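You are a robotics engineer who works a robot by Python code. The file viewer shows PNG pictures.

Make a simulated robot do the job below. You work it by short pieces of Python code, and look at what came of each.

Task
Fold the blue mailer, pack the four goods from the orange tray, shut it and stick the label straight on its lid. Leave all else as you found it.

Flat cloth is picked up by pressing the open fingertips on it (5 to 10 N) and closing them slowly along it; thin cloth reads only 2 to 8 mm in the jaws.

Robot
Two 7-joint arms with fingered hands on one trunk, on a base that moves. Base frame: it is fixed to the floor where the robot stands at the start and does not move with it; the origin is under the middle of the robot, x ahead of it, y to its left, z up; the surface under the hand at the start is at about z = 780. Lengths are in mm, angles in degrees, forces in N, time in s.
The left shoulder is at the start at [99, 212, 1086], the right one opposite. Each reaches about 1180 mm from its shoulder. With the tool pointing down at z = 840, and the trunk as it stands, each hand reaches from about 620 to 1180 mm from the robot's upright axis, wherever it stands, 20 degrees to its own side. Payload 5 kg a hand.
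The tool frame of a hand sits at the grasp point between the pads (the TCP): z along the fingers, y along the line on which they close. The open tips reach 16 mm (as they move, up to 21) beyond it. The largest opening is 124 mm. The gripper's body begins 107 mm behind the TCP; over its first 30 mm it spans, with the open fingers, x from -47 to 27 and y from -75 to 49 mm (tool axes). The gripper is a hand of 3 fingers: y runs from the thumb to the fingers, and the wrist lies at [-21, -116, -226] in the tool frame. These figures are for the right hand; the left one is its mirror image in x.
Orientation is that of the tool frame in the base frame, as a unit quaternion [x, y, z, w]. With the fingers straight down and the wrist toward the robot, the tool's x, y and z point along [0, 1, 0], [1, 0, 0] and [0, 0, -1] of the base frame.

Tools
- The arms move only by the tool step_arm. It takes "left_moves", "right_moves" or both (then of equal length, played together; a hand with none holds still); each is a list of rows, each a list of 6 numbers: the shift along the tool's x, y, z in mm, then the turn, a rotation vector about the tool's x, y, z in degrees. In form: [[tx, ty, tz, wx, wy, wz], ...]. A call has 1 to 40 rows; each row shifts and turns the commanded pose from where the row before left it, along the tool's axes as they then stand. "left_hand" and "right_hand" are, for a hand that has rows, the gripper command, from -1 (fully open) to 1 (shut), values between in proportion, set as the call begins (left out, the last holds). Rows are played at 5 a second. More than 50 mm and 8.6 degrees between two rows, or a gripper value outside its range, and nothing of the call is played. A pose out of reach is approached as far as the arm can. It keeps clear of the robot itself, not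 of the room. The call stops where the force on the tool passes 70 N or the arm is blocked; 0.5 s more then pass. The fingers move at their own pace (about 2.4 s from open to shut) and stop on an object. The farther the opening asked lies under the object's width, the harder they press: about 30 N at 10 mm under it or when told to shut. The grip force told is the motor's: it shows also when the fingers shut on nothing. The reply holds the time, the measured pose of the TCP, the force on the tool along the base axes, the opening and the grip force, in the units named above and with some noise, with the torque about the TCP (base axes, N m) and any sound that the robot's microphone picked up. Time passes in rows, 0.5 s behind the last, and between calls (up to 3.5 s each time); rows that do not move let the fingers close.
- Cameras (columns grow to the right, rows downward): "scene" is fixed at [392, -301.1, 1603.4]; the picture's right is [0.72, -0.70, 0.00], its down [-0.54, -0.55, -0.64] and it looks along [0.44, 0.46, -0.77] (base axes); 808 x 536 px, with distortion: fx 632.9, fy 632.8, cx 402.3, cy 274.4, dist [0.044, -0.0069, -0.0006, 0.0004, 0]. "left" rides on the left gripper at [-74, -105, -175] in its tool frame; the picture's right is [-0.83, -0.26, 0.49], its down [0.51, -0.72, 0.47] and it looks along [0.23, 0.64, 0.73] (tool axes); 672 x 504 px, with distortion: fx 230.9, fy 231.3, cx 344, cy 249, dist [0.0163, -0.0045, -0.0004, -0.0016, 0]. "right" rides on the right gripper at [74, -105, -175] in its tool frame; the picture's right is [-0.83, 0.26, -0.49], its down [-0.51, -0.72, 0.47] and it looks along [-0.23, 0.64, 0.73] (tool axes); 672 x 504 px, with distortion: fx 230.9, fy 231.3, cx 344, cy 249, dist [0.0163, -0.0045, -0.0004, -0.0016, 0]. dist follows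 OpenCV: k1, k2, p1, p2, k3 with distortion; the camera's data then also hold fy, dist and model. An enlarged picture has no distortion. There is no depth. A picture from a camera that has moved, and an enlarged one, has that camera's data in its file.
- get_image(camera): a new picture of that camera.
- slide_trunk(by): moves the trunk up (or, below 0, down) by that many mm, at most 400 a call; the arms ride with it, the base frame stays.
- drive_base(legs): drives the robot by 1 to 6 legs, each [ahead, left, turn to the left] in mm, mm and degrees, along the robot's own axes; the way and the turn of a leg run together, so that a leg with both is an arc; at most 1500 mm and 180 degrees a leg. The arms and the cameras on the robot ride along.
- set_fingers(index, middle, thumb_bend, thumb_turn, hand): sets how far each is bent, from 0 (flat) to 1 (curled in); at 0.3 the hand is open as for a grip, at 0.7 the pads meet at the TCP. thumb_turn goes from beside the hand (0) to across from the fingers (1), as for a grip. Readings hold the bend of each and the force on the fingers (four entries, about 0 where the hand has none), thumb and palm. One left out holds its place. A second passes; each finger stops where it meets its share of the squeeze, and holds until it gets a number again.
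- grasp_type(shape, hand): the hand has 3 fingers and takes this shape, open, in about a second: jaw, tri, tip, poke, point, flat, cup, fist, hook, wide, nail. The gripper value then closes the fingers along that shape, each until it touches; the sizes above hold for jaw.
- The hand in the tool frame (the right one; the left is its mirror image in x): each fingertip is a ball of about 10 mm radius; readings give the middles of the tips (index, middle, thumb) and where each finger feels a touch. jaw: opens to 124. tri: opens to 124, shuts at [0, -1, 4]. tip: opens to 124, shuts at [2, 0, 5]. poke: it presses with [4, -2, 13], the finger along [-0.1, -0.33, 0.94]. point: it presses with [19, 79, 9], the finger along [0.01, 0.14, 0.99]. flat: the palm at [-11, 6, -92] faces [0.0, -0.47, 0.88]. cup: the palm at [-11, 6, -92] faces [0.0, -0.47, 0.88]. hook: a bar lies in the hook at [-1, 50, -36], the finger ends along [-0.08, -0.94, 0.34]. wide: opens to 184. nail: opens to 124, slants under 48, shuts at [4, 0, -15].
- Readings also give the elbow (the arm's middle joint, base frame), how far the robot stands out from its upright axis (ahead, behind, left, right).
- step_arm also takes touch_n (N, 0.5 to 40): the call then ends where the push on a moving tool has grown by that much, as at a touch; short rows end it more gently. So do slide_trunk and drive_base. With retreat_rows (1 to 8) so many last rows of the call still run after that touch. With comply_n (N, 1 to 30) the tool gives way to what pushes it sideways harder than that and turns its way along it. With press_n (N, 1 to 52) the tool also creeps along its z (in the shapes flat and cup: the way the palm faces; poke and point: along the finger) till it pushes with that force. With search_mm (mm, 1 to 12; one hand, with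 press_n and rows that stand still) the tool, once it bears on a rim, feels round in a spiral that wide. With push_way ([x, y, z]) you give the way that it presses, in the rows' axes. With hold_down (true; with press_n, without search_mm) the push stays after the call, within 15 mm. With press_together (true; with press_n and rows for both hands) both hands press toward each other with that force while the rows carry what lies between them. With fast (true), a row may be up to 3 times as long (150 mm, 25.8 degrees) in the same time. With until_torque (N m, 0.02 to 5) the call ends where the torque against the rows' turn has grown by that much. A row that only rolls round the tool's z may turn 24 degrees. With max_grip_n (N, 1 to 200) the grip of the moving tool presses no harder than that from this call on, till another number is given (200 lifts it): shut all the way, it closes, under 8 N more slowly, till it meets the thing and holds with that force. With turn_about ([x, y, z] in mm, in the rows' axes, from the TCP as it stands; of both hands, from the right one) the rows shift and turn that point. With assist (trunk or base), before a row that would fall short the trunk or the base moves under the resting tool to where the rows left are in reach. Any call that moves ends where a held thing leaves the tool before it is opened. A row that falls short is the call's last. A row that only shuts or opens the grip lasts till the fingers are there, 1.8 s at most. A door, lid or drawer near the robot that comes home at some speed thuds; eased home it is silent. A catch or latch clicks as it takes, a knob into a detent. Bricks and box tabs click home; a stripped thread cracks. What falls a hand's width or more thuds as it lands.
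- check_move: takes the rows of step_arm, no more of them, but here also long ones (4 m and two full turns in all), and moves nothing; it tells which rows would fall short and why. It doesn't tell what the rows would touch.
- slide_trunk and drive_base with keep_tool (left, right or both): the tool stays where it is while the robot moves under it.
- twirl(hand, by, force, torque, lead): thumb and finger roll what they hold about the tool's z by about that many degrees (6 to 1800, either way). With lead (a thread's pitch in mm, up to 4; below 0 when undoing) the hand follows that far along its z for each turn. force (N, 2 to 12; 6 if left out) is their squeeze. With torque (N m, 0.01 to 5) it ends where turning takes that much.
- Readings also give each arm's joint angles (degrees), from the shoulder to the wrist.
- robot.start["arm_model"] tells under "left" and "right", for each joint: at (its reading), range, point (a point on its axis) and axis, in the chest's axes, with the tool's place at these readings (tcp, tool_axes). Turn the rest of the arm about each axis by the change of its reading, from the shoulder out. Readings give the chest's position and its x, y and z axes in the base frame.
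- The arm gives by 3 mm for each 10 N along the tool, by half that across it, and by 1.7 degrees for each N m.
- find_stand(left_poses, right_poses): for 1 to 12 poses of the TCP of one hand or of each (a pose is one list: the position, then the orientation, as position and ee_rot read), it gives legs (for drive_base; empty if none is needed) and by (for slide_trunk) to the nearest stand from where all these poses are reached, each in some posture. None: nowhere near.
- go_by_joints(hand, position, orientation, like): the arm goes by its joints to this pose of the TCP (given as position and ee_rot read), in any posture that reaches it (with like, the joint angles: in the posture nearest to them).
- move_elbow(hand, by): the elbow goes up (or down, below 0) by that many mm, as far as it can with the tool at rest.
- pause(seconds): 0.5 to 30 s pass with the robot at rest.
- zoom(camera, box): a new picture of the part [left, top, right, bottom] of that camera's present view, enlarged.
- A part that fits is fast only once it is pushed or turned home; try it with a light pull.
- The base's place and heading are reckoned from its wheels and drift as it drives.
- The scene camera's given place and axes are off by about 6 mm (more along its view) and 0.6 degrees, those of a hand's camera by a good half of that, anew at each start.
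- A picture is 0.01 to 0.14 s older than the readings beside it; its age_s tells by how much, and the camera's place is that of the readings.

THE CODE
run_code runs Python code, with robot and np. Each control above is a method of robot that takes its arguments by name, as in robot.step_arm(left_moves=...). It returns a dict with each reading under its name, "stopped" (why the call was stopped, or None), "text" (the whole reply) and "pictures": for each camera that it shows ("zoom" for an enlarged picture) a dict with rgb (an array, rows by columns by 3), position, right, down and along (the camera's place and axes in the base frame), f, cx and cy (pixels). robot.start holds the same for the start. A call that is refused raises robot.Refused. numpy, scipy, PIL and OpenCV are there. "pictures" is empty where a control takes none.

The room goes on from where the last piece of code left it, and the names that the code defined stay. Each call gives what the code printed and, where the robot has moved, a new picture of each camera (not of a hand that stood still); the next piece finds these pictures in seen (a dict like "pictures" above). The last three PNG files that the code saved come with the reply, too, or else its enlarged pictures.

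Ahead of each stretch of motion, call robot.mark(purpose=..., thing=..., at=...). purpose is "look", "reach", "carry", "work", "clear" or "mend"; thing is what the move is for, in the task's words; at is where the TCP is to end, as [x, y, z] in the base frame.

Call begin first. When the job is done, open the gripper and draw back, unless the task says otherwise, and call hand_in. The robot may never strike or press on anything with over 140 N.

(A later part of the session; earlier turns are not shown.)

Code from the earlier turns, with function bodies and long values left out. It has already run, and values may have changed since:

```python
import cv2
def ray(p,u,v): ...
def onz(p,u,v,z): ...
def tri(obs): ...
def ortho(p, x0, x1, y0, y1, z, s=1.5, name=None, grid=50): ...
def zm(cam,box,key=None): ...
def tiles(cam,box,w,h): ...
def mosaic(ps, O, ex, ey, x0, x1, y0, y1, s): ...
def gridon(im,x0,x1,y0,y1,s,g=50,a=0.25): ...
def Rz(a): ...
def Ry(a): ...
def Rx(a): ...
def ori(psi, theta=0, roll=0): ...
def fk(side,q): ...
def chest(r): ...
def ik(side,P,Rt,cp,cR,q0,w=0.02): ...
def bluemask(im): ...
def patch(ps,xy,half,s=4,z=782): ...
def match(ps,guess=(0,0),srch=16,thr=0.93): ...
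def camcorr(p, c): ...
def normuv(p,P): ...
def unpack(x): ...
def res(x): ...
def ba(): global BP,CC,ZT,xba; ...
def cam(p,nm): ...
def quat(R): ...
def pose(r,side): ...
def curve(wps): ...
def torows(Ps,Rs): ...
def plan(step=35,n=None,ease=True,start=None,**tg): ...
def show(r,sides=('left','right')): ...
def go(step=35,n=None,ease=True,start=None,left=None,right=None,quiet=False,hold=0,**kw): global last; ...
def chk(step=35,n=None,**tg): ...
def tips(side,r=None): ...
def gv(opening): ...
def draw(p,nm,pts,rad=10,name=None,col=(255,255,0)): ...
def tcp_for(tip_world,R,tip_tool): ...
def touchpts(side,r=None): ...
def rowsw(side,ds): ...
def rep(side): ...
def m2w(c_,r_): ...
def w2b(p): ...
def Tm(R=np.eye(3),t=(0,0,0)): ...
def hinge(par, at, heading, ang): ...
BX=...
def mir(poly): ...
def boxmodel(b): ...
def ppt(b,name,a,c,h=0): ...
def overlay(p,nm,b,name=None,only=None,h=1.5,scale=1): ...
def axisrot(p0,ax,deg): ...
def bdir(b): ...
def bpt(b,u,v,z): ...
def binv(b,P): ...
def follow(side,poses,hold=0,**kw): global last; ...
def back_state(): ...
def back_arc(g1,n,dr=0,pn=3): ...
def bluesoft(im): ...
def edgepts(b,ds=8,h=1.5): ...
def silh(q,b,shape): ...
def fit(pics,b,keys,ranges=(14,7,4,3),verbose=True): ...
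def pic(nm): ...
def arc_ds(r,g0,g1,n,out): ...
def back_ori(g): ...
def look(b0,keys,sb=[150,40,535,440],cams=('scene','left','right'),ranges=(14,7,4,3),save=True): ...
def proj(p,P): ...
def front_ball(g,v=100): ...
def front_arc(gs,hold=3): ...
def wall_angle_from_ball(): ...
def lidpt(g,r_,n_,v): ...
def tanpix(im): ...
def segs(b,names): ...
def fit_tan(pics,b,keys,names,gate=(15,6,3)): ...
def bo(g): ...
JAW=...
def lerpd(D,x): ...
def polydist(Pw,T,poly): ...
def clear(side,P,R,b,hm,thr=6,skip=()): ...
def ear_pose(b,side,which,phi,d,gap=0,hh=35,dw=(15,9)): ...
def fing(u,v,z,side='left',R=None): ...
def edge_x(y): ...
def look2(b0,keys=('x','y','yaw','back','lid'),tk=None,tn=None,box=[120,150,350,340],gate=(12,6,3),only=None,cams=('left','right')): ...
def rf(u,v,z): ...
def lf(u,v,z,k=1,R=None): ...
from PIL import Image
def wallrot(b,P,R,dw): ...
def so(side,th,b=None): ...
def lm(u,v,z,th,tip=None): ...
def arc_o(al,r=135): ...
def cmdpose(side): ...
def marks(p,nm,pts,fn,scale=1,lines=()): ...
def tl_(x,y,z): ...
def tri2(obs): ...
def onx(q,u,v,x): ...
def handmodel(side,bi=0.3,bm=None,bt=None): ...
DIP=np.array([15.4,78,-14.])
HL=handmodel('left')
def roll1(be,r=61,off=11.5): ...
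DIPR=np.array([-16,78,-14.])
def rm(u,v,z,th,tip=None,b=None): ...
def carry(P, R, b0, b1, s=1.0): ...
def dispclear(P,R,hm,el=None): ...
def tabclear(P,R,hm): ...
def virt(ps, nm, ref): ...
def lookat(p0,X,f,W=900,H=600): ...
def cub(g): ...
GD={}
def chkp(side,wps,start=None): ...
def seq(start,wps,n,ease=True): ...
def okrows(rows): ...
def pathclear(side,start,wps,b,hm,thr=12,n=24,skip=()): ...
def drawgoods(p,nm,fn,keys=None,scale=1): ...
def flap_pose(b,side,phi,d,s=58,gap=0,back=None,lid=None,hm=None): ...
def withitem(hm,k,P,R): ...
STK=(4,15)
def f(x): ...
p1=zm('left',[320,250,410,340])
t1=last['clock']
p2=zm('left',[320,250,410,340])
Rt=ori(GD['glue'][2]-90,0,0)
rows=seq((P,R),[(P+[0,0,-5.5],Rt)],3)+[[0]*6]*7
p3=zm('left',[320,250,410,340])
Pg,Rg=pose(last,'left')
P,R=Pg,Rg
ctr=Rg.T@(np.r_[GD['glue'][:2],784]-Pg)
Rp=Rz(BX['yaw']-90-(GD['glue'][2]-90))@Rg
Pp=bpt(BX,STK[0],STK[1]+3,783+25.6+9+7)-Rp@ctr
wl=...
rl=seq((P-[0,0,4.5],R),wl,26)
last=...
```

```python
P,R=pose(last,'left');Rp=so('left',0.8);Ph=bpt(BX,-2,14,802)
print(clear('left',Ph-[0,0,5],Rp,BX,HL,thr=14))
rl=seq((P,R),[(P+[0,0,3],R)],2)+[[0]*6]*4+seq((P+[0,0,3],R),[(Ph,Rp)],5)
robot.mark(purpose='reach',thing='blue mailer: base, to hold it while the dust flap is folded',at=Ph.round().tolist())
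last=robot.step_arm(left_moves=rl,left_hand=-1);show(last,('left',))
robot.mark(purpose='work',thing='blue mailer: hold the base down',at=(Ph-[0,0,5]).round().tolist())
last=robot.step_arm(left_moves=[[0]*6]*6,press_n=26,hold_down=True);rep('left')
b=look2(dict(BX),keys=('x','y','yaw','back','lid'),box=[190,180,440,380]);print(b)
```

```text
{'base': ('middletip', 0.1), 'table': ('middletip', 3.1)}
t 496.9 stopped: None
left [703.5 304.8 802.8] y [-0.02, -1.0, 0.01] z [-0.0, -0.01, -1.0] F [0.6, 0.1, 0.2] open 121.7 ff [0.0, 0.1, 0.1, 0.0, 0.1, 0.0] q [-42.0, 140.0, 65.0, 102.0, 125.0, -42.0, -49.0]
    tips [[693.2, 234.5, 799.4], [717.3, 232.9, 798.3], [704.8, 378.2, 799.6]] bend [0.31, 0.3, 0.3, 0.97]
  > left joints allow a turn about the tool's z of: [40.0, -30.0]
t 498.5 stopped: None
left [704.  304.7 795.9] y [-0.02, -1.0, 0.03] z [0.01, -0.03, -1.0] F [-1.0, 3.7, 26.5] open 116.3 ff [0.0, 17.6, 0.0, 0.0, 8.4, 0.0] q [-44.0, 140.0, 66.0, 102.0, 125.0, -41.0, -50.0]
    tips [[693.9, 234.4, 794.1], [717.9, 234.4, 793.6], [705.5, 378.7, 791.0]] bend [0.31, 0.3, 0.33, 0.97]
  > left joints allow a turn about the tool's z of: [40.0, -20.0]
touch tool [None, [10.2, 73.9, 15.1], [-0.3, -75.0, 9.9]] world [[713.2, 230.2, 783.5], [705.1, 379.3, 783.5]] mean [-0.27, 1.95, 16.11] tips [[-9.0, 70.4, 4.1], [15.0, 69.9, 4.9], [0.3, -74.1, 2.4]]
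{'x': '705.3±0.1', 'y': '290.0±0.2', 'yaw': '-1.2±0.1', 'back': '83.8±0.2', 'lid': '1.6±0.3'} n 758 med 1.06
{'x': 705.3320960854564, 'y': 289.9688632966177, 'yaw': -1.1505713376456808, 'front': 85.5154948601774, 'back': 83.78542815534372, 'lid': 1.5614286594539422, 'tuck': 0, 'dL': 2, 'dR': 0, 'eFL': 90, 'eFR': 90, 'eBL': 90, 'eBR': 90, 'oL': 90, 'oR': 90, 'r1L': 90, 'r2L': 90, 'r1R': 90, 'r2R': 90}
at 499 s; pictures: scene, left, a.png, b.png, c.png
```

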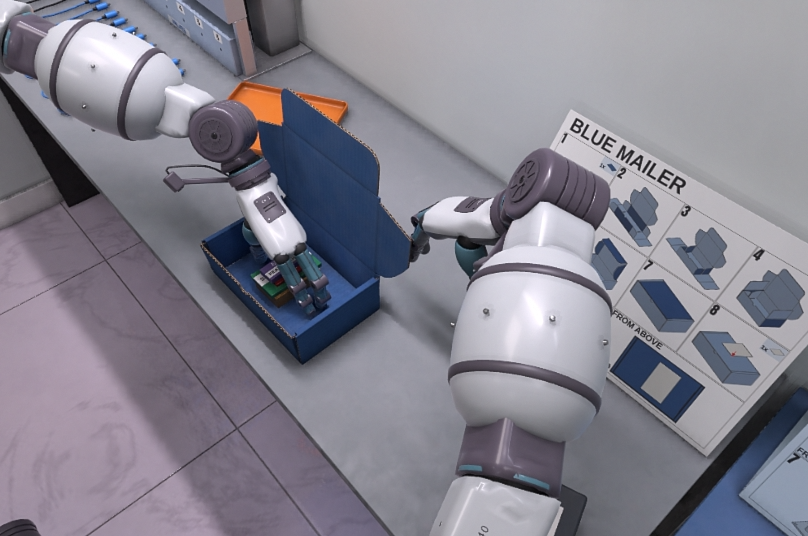

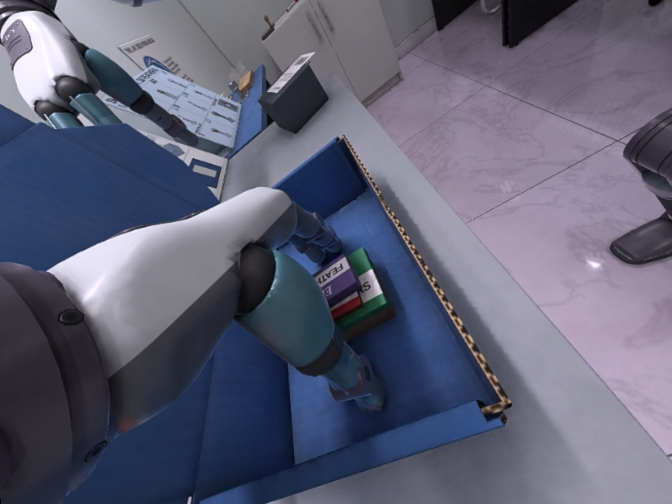

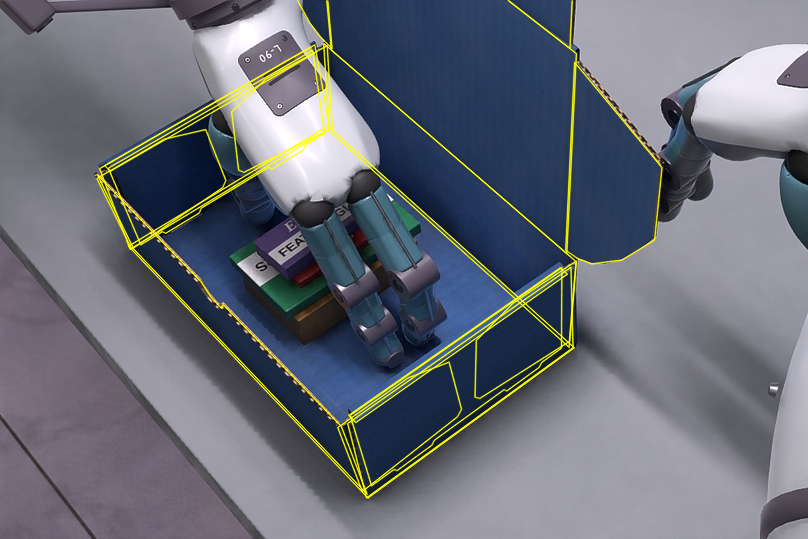

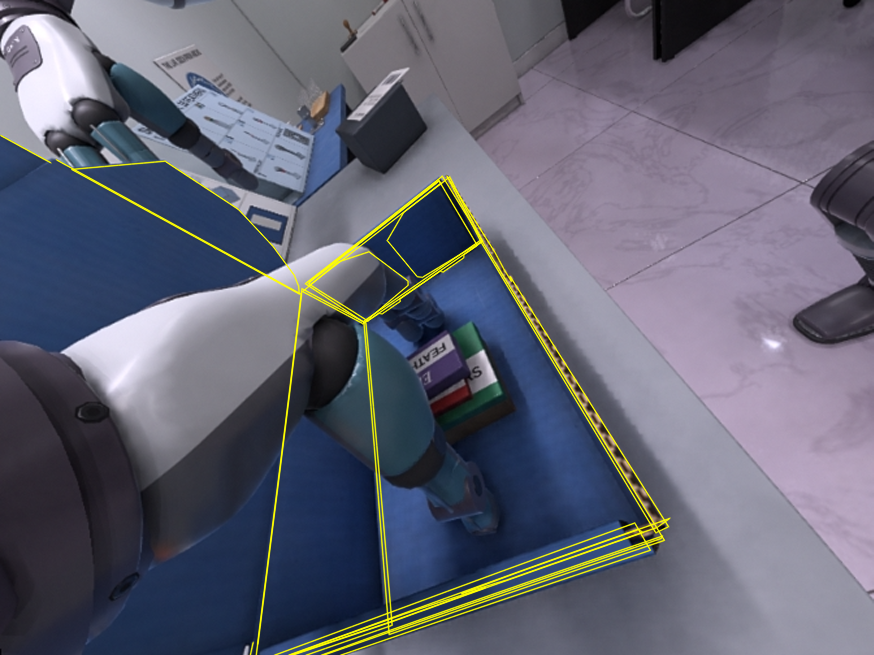

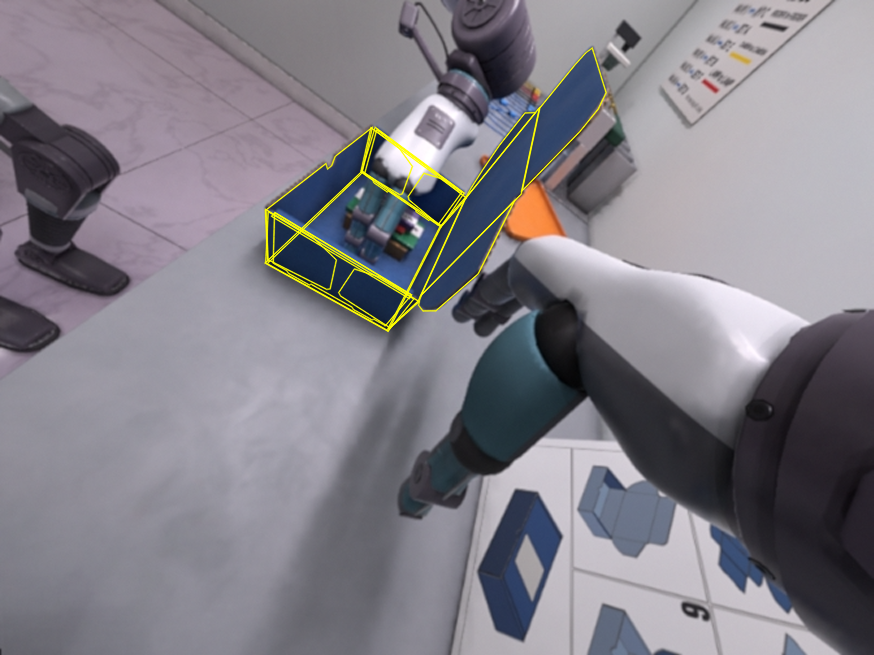

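```python
import inspect
ps=pic('scene');Image.fromarray(ps['rgb']).save('a.png')
pl=pic('left');overlay(pl,'left',BX,'b.png',only=['lid','tuck','dL','dR','back'],scale=1.3)
pr=pic('right');overlay(pr,'right',BX,'c.png',only=['lid','tuck','dL','dR','back'],scale=1.3)
show(last)
```

```text
t 498.5 stopped: None
left [704.  304.7 795.9] y [-0.02, -1.0, 0.03] z [0.01, -0.03, -1.0] F [-1.0, 3.7, 26.5] open 116.3 ff [0.0, 17.6, 0.0, 0.0, 8.4, 0.0] q [-44.0, 140.0, 66.0, 102.0, 125.0, -41.0, -50.0]
    tips [[693.9, 234.4, 794.1], [717.9, 234.4, 793.6], [705.5, 378.7, 791.0]] bend [0.31, 0.3, 0.33, 0.97]
right [822.1  56.5 917.5] y [0.04, 1.0, -0.0] z [-0.0, -0.0, -1.0] F [1.5, -0.4, 0.1] open 116.3 ff [0.0, 0.1, 0.0, 0.0, 0.1, 0.0] q [115.0, 45.0, -66.0, 79.0, 109.0, -83.0, -54.0]
    tips [[816.2, 127.8, 913.3], [840.7, 126.8, 912.3], [818.7, -15.3, 915.5]] bend [0.3, 0.3, 0.34, 0.97]
  > left joints allow a turn about the tool's z of: [40.0, -20.0]
at 501 s; pictures: a.png, b.png, c.png
```

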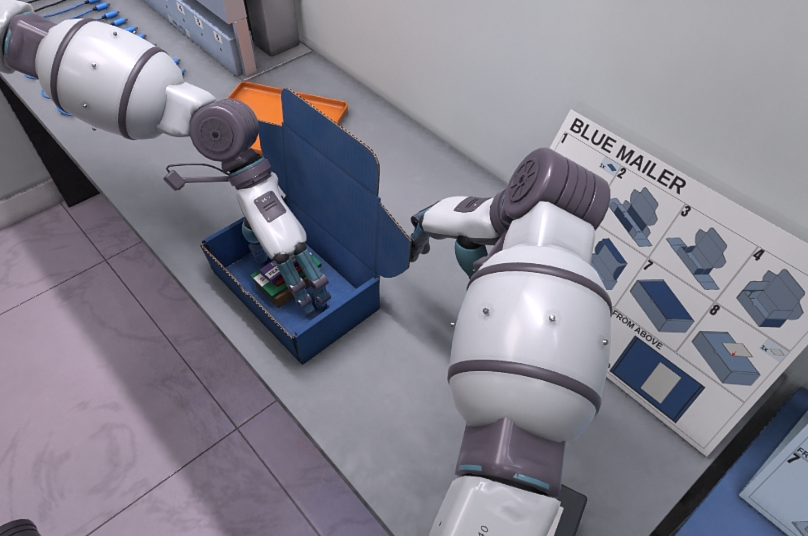

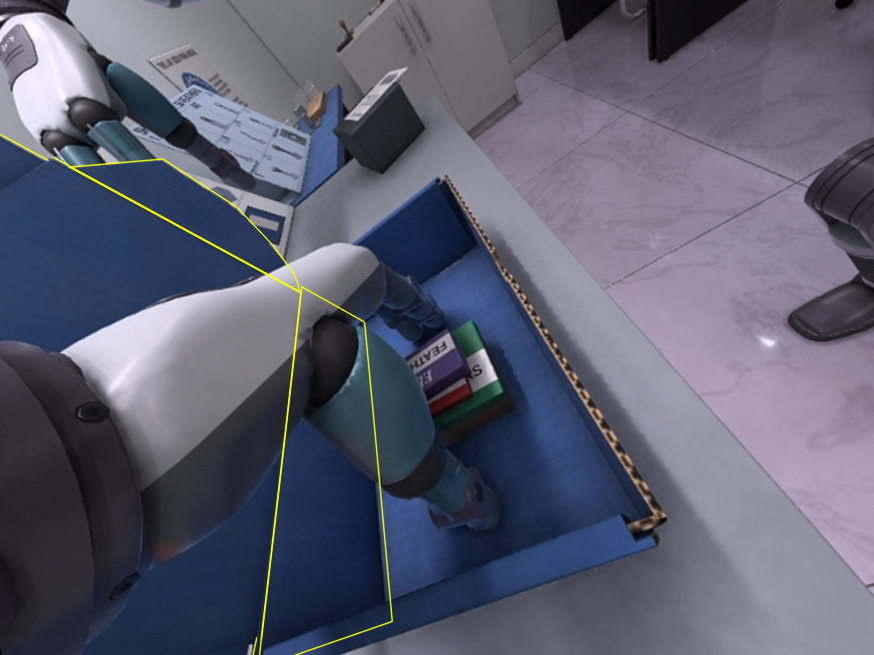

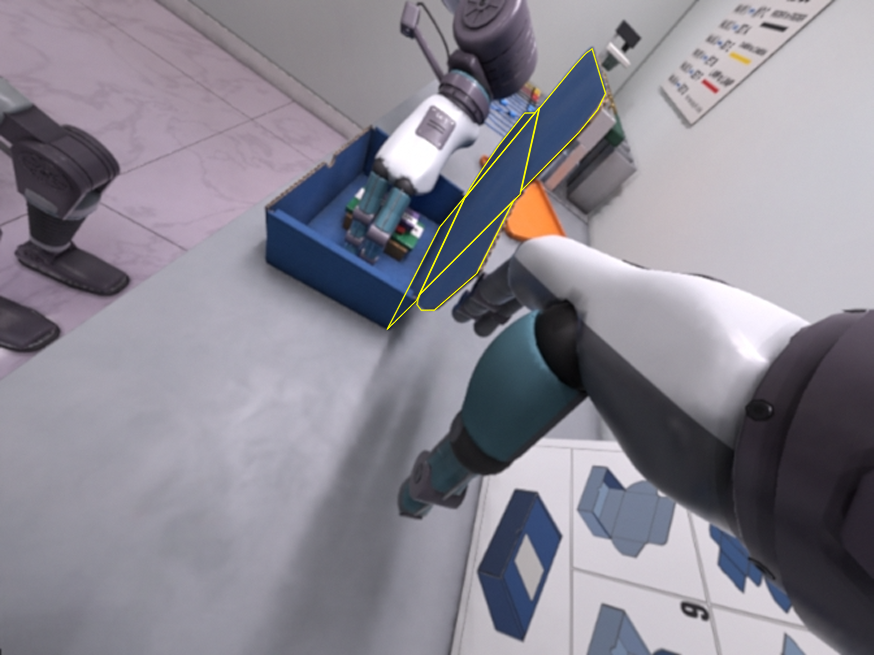

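```python
print(JAW,DIP,DIPR)
HRj=handmodel('right');HLj=handmodel('left')
PHI=[0,8,17,30,45,58,70,80,90,105,120,135,150,158]
DEF=lambda ph:(np.interp(ph,[0,8,17,45,70,90,120,160],[84.9,88,90,90,87,85,84.5,84.5]),np.interp(ph,[0,8,17,45,70,90,120,150,160],[0.5,5,11,4,2,0,-5.5,-11,-11]))
W=[]
for ph in PHI:
    bk,ld=DEF(ph);d=np.interp(ph,[0,90,150],[52,52,50])
    P,R,bb=flap_pose(BX,'right',ph,d,58,0,bk,ld);W.append((P,R))
    print(ph,P.round(1),binv(BX,P).round(1),clear('right',P,R,bb,HRj,thr=8))
print(chkp('right',W))
# hand-hand clearance
PL,RL=pose(last,'left');ptsL=PL+HLj[1]@RL.T
for ph,(P,R) in zip(PHI,W):
    pr_=P+HRj[1]@R.T
    D=np.linalg.norm(ptsL[:,None]-pr_[None],axis=2)-HLj[2][:,None]-HRj[2][None]
    i,j=np.unravel_index(D.argmin(),D.shape)
    bk,ld=DEF(ph)
    print(ph,round(D.min()),HLj[0][i],HRj[0][j],clear('left',PL,RL,dict(BX,dR=ph,back=bk,lid=ld),HLj,thr=25,skip=('base','iL','iR','oL','oR','rimL','rimR','front')))
```

```text
{'left': array([[ -8.7,  71.1,   4.6],
       [ 15.4,  70.7,   4.9],
       [ -0.3, -71.7,   2.3]]), 'right': array([[  9.4,  70.5,   3.9],
       [-16.1,  72.1,   5.3],
       [ -0.8, -72.3,   1.7]])} [ 15.4  78.  -14. ] [-16.  78. -14.]
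0 [809.2  53.6 917. ] [ 109.3 -234.2  917. ] {'dR': ('index1', -4.6)}
8 [790.2  52.9 918.5] [  90.2 -235.3  918.5] {'dR': ('indextip', 0.9)}
17 [771.2  53.3 916.6] [  71.3 -235.4  916.6] {'dR': ('indextip', 0.7)}
30 [762.7  55.7 915.7] [  62.7 -233.1  915.7] {'dR': ('indextip', 0.6)}
45 [753.9  61.7 916.3] [  53.8 -227.3  916.3] {'dR': ('indextip', 0.4)}
58 [749.3  69.4 917.4] [  49.  -219.8  917.4] {'dR': ('indextip', 0.2)}
70 [746.8  78.1 919.1] [  46.3 -211.1  919.1] {'dR': ('indextip', 0.1)}
80 [720.5  79.4 921.8] [  20.  -210.4  921.8] {'dR': ('middle0', -1.0)}
90 [721.3  88.3 923.5] [  20.6 -201.5  923.5] {'dR': ('middle0', -0.7)}
105 [724.4 101.9 926. ] [  23.4 -187.8  926. ] {'dR': ('middle0', 0.1)}
120 [731.2 115.1 927.6] [  29.9 -174.4  927.6] {'dR': ('middle0', 1.4)}
135 [740.5 127.  928. ] [  39.  -162.3  928. ] {'dR': ('middle0', 2.9)}
150 [752.5 142.7 927.1] [  50.6 -146.4  927.1] {'dR': ('middletip', 1.5)}
158 [757.9 147.1 925.5] [  55.9 -141.9  925.5] {'dR': ('middletip', 1.4)}
14 rows: every row is in reach
0 127 middle1 indextip {'eBL': ('thumb1', 21.1), 'eFL': ('thumb1', 19.8), 'lid': ('wrist1', 21.3), 'tuck': ('wrist1', 22.7), 'dL': ('wrist1', 19.0), 'table': ('thumbtip', 1.5)}
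8 118 middle1 indextip {'eBL': ('thumb1', 20.4), 'eFL': ('thumb1', 19.8), 'lid': ('wrist1', -0.7), 'tuck': ('wrist1', -0.3), 'dL': ('wrist1', -1.5), 'table': ('thumbtip', 1.5)}
17 109 middle1 indextip {'eBL': ('thumb1', 20.0), 'eFL': ('thumb1', 19.8), 'lid': ('wrist1', -20.6), 'tuck': ('wrist1', -20.9), 'dL': ('wrist1', -19.8), 'table': ('thumbtip', 1.5)}
30 104 middle1 indextip {'eBL': ('thumb1', 20.0), 'eFL': ('thumb1', 19.8), 'lid': ('wrist1', -13.6), 'tuck': ('wrist1', -13.9), 'dL': ('wrist1', -13.5), 'table': ('thumbtip', 1.5)}
45 97 middle1 indextip {'eBL': ('thumb1', 20.0), 'eFL': ('thumb1', 19.8), 'lid': ('wrist1', -5.2), 'tuck': ('wrist1', -5.0), 'dL': ('wrist1', -5.9), 'table': ('thumbtip', 1.5)}
58 91 middle1 indextip {'eBL': ('thumb1', 20.3), 'eFL': ('thumb1', 19.8), 'lid': ('wrist1', 2.5), 'tuck': ('wrist1', 3.2), 'dL': ('wrist1', 1.4), 'table': ('thumbtip', 1.5)}
70 84 middle1 indextip {'eBL': ('thumb1', 20.6), 'eFL': ('thumb1', 19.8), 'lid': ('wrist1', 9.9), 'tuck': ('wrist1', 11.0), 'dL': ('wrist1', 8.3), 'table': ('thumbtip', 1.5)}
80 83 middle1 indextip {'eBL': ('thumb1', 20.8), 'eFL': ('thumb1', 19.8), 'lid': ('wrist1', 16.0), 'tuck': ('wrist1', 17.3), 'dL': ('wrist1', 14.0), 'table': ('thumbtip', 1.5)}
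90 77 middle1 indextip {'eBL': ('thumb1', 21.1), 'eFL': ('thumb1', 19.8), 'lid': ('wrist1', 22.2), 'tuck': ('wrist1', 23.6), 'dL': ('wrist1', 19.8), 'table': ('thumbtip', 1.5)}
105 70 middle2 indextip {'eBL': ('thumb1', 21.2), 'eFL': ('thumb1', 19.8), 'table': ('thumbtip', 1.5)}
120 62 middle2 indextip {'eBL': ('thumb1', 21.2), 'eFL': ('thumb1', 19.8), 'table': ('thumbtip', 1.5)}
135 55 middle2 indextip {'eBL': ('thumb1', 21.2), 'eFL': ('thumb1', 19.8), 'table': ('thumbtip', 1.5)}
150 48 middle2 indextip {'eBL': ('thumb1', 21.2), 'eFL': ('thumb1', 19.8), 'table': ('thumbtip', 1.5)}
158 47 middle2 indextip {'eBL': ('thumb1', 21.2), 'eFL': ('thumb1', 19.8), 'table': ('thumbtip', 1.5)}
at 503 s; pictures: scene
```

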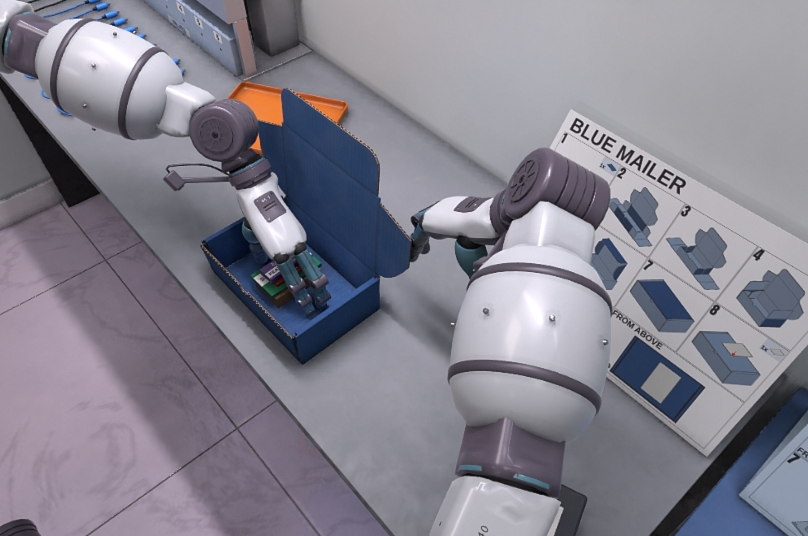

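```python
Rr=so('right',0)
pth=[(109,-233.5,921),(90,-234,922),(73,-234,921),(62,-231.5,920),(53,-226,920),(45,-219,921),(37,-213,923),(28,-207.5,925),(23,-200,927),(24.5,-187.8,929),(30,-174.4,931),(39,-162.3,931),(50,-147.5,930),(56,-142,929)]
W=[(bpt(BX,*p),Rr) for p in pth]
robot.mark(purpose='work',thing='right dust flap of the blue mailer',at=W[8][0].round().tolist())
go(right=W[:9],step=8,touch_n=8,ease=False)
show(last,('left',))
```

```text
t 508.3 stopped: None
right [723.3  89.  926.2] y [0.03, 1.0, 0.0] z [-0.0, 0.0, -1.0] F [0.8, -4.8, -0.8] open 116.3 ff [0.0, 4.6, 0.0, 0.1, 0.0, 0.0] q [112.0, 52.0, -64.0, 98.0, 109.0, -79.0, -44.0]
    tips [[715.8, 158.2, 921.4], [740.5, 158.4, 921.6], [719.8, 17.7, 923.5]] bend [0.31, 0.31, 0.34, 0.97]
  > right joints allow a turn about the tool's z of: [200.0, -130.0]
t 508.3 stopped: None
left [704.4 305.1 796.4] y [-0.02, -1.0, 0.03] z [0.01, -0.03, -1.0] F [-2.8, 5.9, 27.3] open 112.9 ff [0.1, 17.2, 0.0, 0.1, 10.0, 0.0] q [-43.0, 140.0, 66.0, 102.0, 125.0, -41.0, -50.0]
    tips [[693.8, 234.8, 794.2], [717.5, 232.4, 793.5], [705.8, 376.5, 792.2]] bend [0.31, 0.3, 0.36, 0.97]
  > right joints allow a turn about the tool's z of: [200.0, -130.0]
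at 508 s; pictures: scene, right
```

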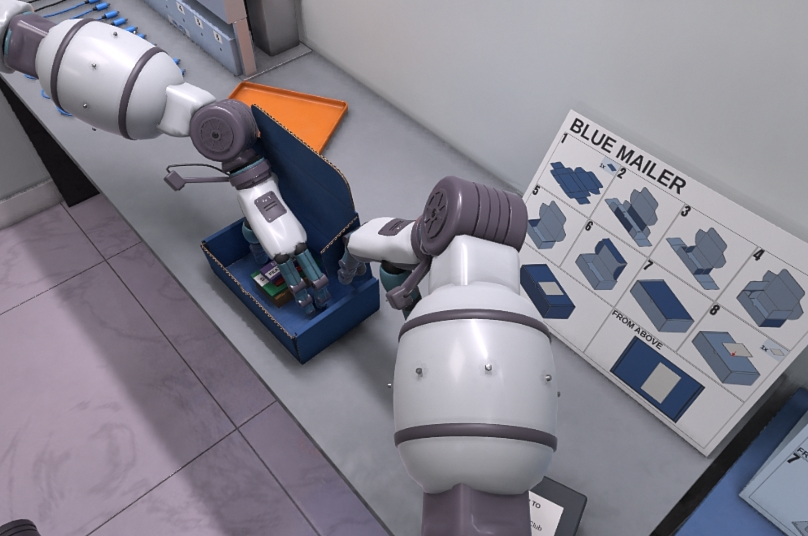

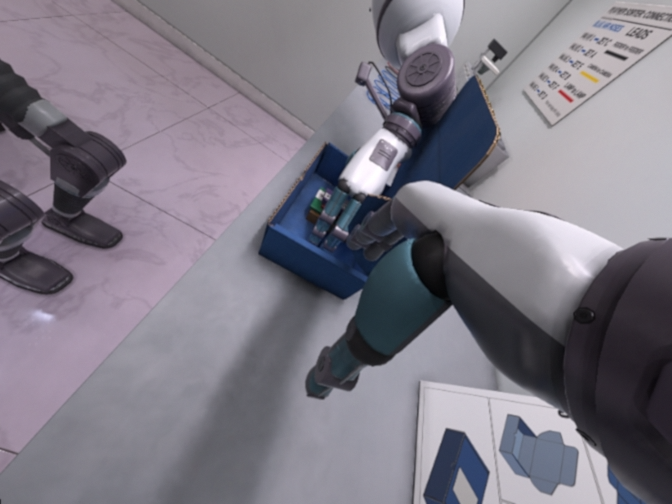

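```python
b1=look2(dict(BX,dR=90,back=88,lid=5),keys=('x','y','yaw','back','lid','tuck'),box=[180,80,420,380],only=['lid','tuck','dL','dR','back','front'])
print({k:round(v,1) for k,v in b1.items()})
```

```text
{'x': '705.1±0.1', 'y': '289.3±0.2', 'yaw': '-1.1±0.1', 'back': '89.1±0.3', 'lid': '8.0±0.6', 'tuck': '0.2±0.8'} n 739 med 0.95
{'x': 705.1, 'y': 289.3, 'yaw': -1.1, 'front': 85.5, 'back': 89.1, 'lid': 8.0, 'tuck': 0.2, 'dL': 2, 'dR': 90, 'eFL': 90, 'eFR': 90, 'eBL': 90, 'eBR': 90, 'oL': 90, 'oR': 90, 'r1L': 90, 'r2L': 90, 'r1R': 90, 'r2R': 90}
at 510 s; pictures: a.png, b.png, c.png
```

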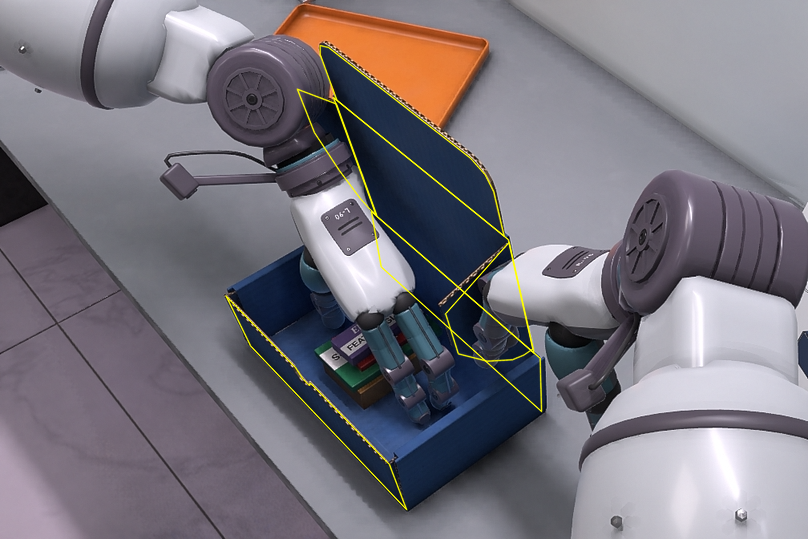

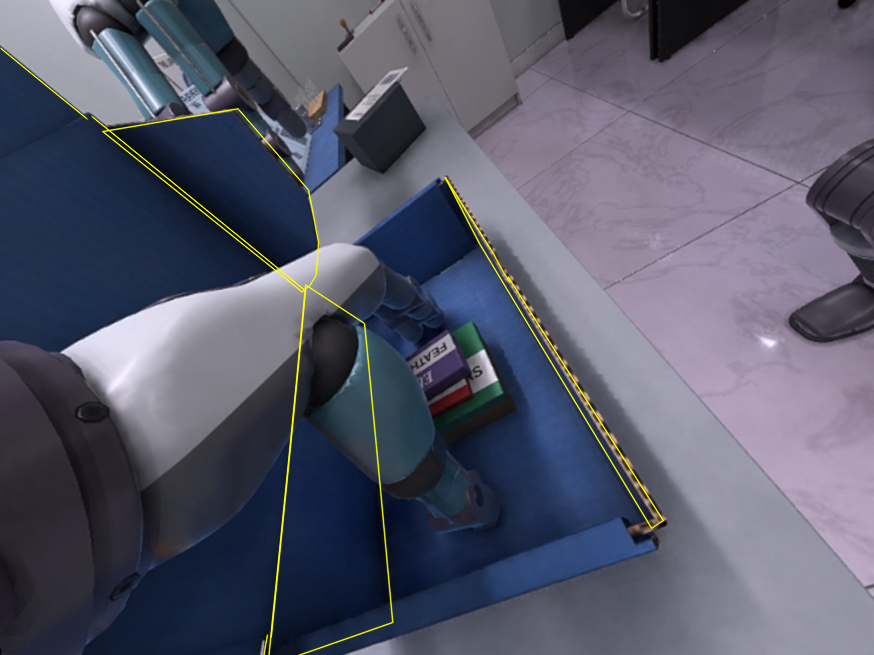

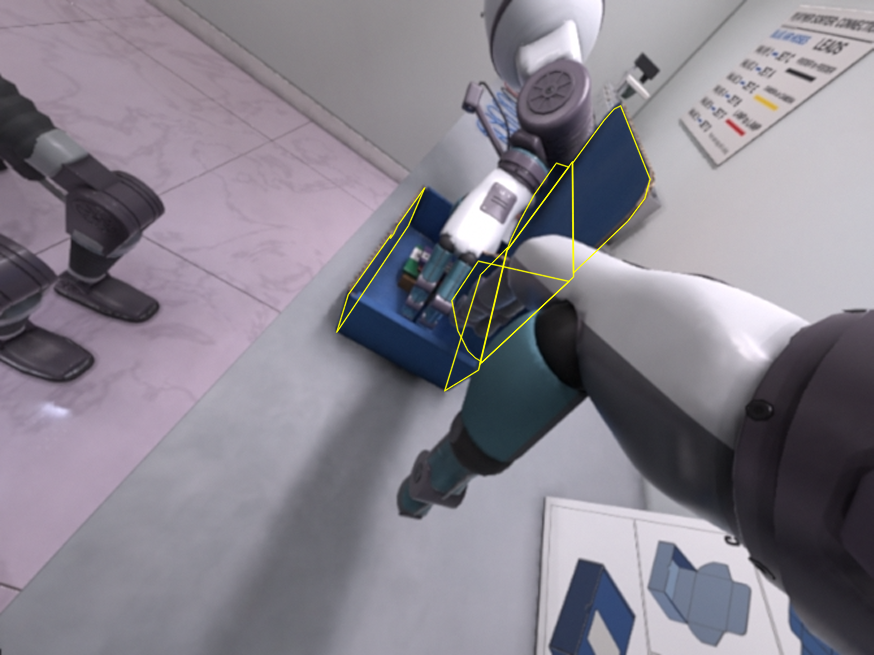

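```python
rep('right')
pth=[(22,-188,923),(27,-174,923),(36,-161,924),(47,-149,924),(56,-143,923)]
W=[(bpt(BX,*p),Rr) for p in pth]
robot.mark(purpose='work',thing='right dust flap of the blue mailer',at=W[-1][0].round().tolist())
go(right=W,step=6,touch_n=9,ease=False,hold=3,start={'right':cmdpose('right')})
rep('right')
b1=look2(dict(BX,dR=150,back=84.5,lid=-8),keys=('x','y','yaw','back','lid','tuck'),box=[180,80,420,380],only=['lid','tuck','dL','dR','back','front'],tk=('dR',))
print({k:round(v,1) for k,v in b1.items()})
```

```text
t 508.3 stopped: None
right [723.3  89.  926.2] y [0.03, 1.0, 0.0] z [-0.0, 0.0, -1.0] F [0.8, -4.8, -0.8] open 116.3 ff [0.0, 4.6, 0.0, 0.1, 0.0, 0.0] q [112.0, 52.0, -64.0, 98.0, 109.0, -79.0, -44.0]
    tips [[715.8, 158.2, 921.4], [740.5, 158.4, 921.6], [719.8, 17.7, 923.5]] bend [0.31, 0.31, 0.34, 0.97]
  > right joints allow a turn about the tool's z of: [200.0, -130.0]
touch tool [None, [-16.0, 91.0, -50.0], None] world [[742.2, 179.4, 976.3]] mean None tips [[9.6, 68.9, 5.0], [-15.1, 69.9, 4.7], [1.3, -71.4, 2.6]]
t 515.0 stopped: None
right [756.4 147.1 922.3] y [0.02, 1.0, 0.0] z [0.0, 0.0, -1.0] F [-1.0, -0.5, 0.2] open 116.8 ff [0.0, 1.3, 0.1, 0.1, 0.0, 0.0] q [114.0, 45.0, -66.0, 94.0, 107.0, -78.0, -42.0]
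    tips [[749.0, 215.0, 917.3], [773.5, 218.9, 917.4], [753.7, 75.7, 919.6]] bend [0.32, 0.3, 0.34, 0.97]
  > right joints allow a turn about the tool's z of: [220.0, -130.0]
t 515.0 stopped: None
right [756.4 147.1 922.3] y [0.02, 1.0, 0.0] z [0.0, 0.0, -1.0] F [-1.0, -0.5, 0.2] open 116.8 ff [0.0, 1.3, 0.1, 0.1, 0.0, 0.0] q [114.0, 45.0, -66.0, 94.0, 107.0, -78.0, -42.0]
    tips [[749.0, 215.0, 917.3], [773.5, 218.9, 917.4], [753.7, 75.7, 919.6]] bend [0.32, 0.3, 0.34, 0.97]
  > right joints allow a turn about the tool's z of: [220.0, -130.0]
touch tool [None, [-26.1, 83.8, -12.9], None] world [[784.1, 230.3, 935.4]] mean [-0.78, -1.0, 0.21] tips [[8.8, 67.7, 5.1], [-15.7, 72.1, 5.1], [1.3, -71.4, 2.6]]
{'x': '705.3±0.1', 'y': '289.0±0.1', 'yaw': '-1.1±0.1', 'back': '83.3±0.3', 'lid': '-2.6±0.5', 'tuck': '-0.5±0.7'} n 758 med 0.91
tan {'dR': 150.0} [0, 0, 0] 0.0
{'x': 705.3, 'y': 289.0, 'yaw': -1.1, 'front': 85.5, 'back': 83.3, 'lid': -2.6, 'tuck': -0.5, 'dL': 2, 'dR': 150.0, 'eFL': 90, 'eFR': 90, 'eBL': 90, 'eBR': 90, 'oL': 90, 'oR': 90, 'r1L': 90, 'r2L': 90, 'r1R': 90, 'r2R': 90}
at 515 s; pictures: scene, right, a.png, b.png, c.png
```

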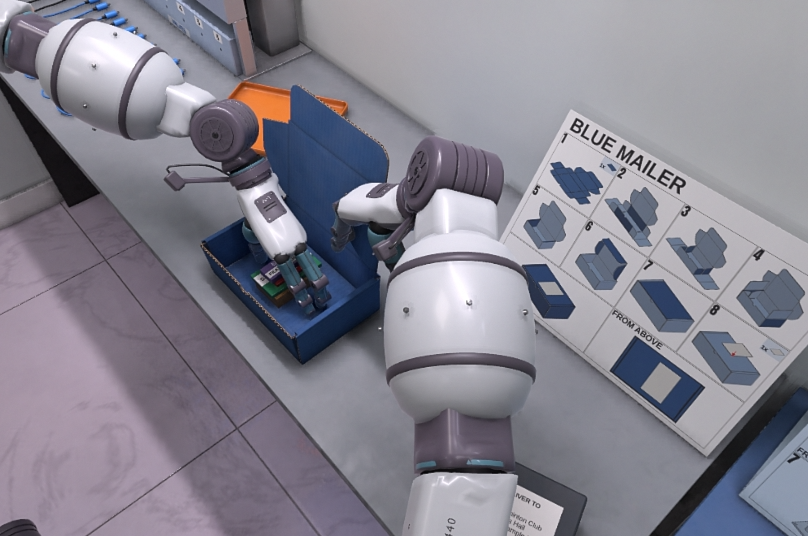

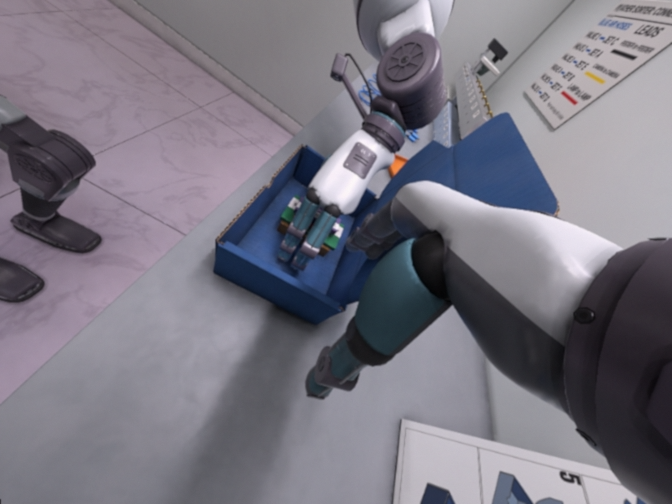

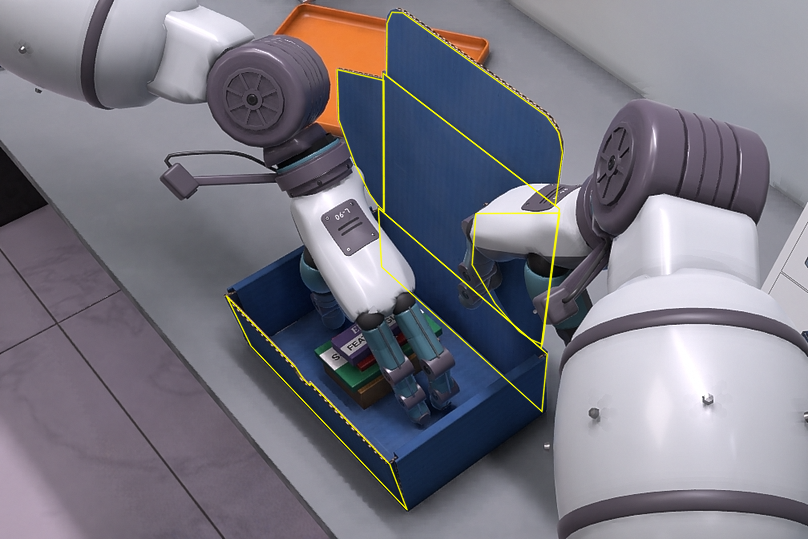

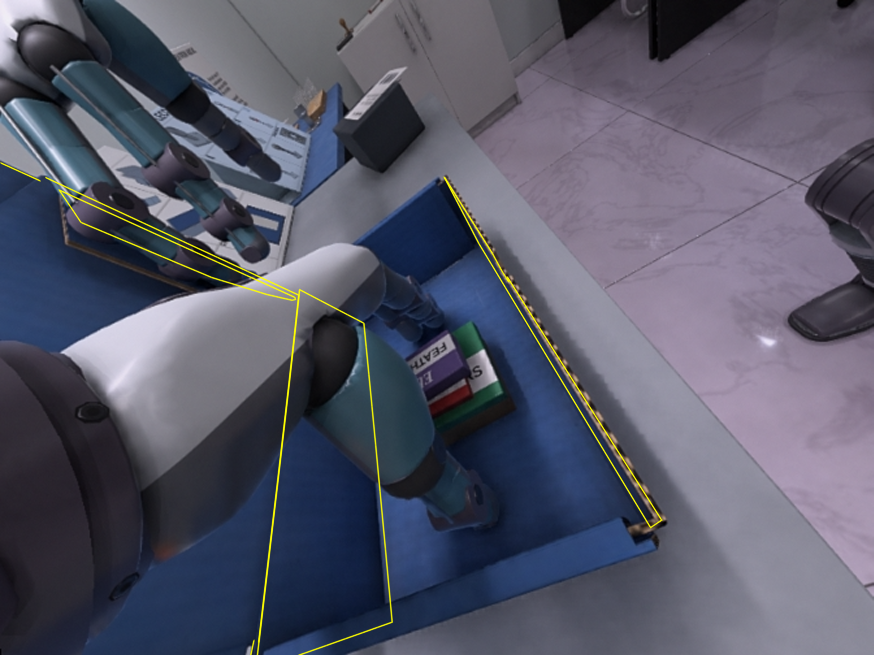

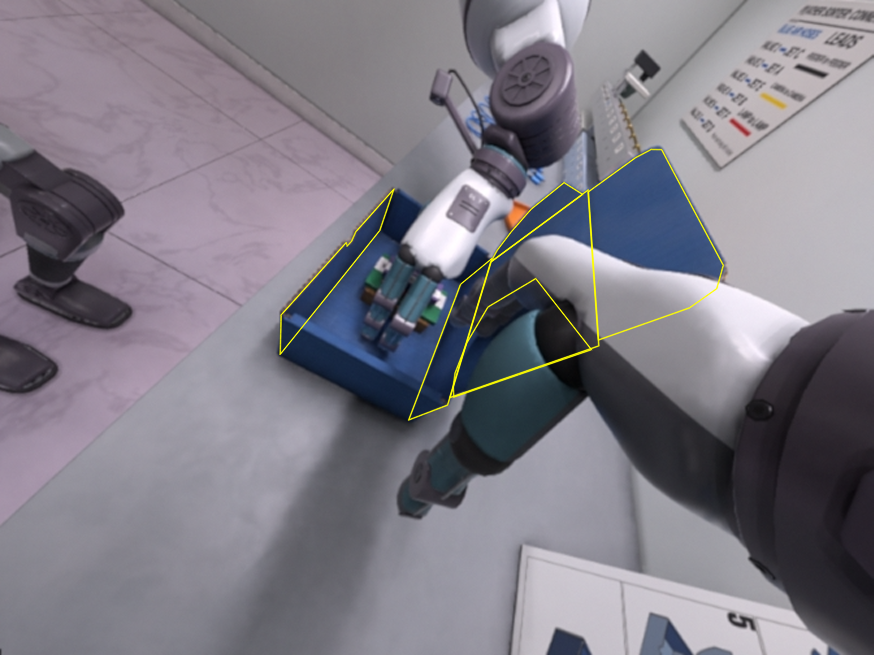

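```python
BX.update(x=705.2,y=289.2,yaw=-1.1)
pth=[(38,-152,925),(12,-165,927),(-22,-170,930)]
W=[(bpt(BX,*p),Rr) for p in pth]
PL,RL=pose(last,'left');ptsL=PL+HLj[1]@RL.T
def hh(PL,RL,PR,RR,hl=HLj,hr=HRj):
    a=PL+hl[1]@RL.T;c=PR+hr[1]@RR.T
    D=np.linalg.norm(a[:,None]-c[None],axis=2)-hl[2][:,None]-hr[2][None]
    i,j=np.unravel_index(D.argmin(),D.shape);return round(D.min()),hl[0][i],hr[0][j]
print([hh(PL,RL,*w) for w in W],chkp('right',W))
robot.mark(purpose='clear',thing='right dust flap of the blue mailer',at=W[-1][0].round().tolist())
go(right=W,step=14,start={'right':cmdpose('right')})
b1=look2(dict(BX,dR=100,back=84.5,lid=1),keys=('x','y','yaw','back','lid','tuck'),box=[180,80,420,380],only=['lid','tuck','dL','dR','back','front'])
print({k:round(v,1) for k,v in b1.items()})
```

```text
[(46, 'middle2', 'indextip'), (55, 'middle2', 'indextip'), (63, 'middle2', 'middletip')] 3 rows: every row is in reach
t 518.9 stopped: None
right [681.  120.7 928.2] y [0.02, 1.0, 0.0] z [0.0, -0.0, -1.0] F [0.4, -0.7, -0.3] open 115.8 ff [0.0, 0.0, 0.0, 0.1, 0.0, 0.0] q [112.0, 53.0, -64.0, 106.0, 108.0, -76.0, -38.0]
    tips [[673.7, 188.6, 923.1], [698.3, 191.2, 924.2], [678.1, 49.3, 925.6]] bend [0.32, 0.3, 0.34, 0.97]
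  > right joints allow a turn about the tool's z of: [190.0, -140.0]
{'x': '705.5±0.1', 'y': '289.3±0.2', 'yaw': '-1.3±0.1', 'back': '82.7±0.4', 'lid': '0.9±0.6', 'tuck': '-1.2±0.7'} n 765 med 1.14
{'x': 705.5, 'y': 289.3, 'yaw': -1.3, 'front': 85.5, 'back': 82.7, 'lid': 0.9, 'tuck': -1.2, 'dL': 2, 'dR': 100, 'eFL': 90, 'eFR': 90, 'eBL': 90, 'eBR': 90, 'oL': 90, 'oR': 90, 'r1L': 90, 'r2L': 90, 'r1R': 90, 'r2R': 90}
at 519 s; pictures: scene, right, a.png, b.png, c.png
```

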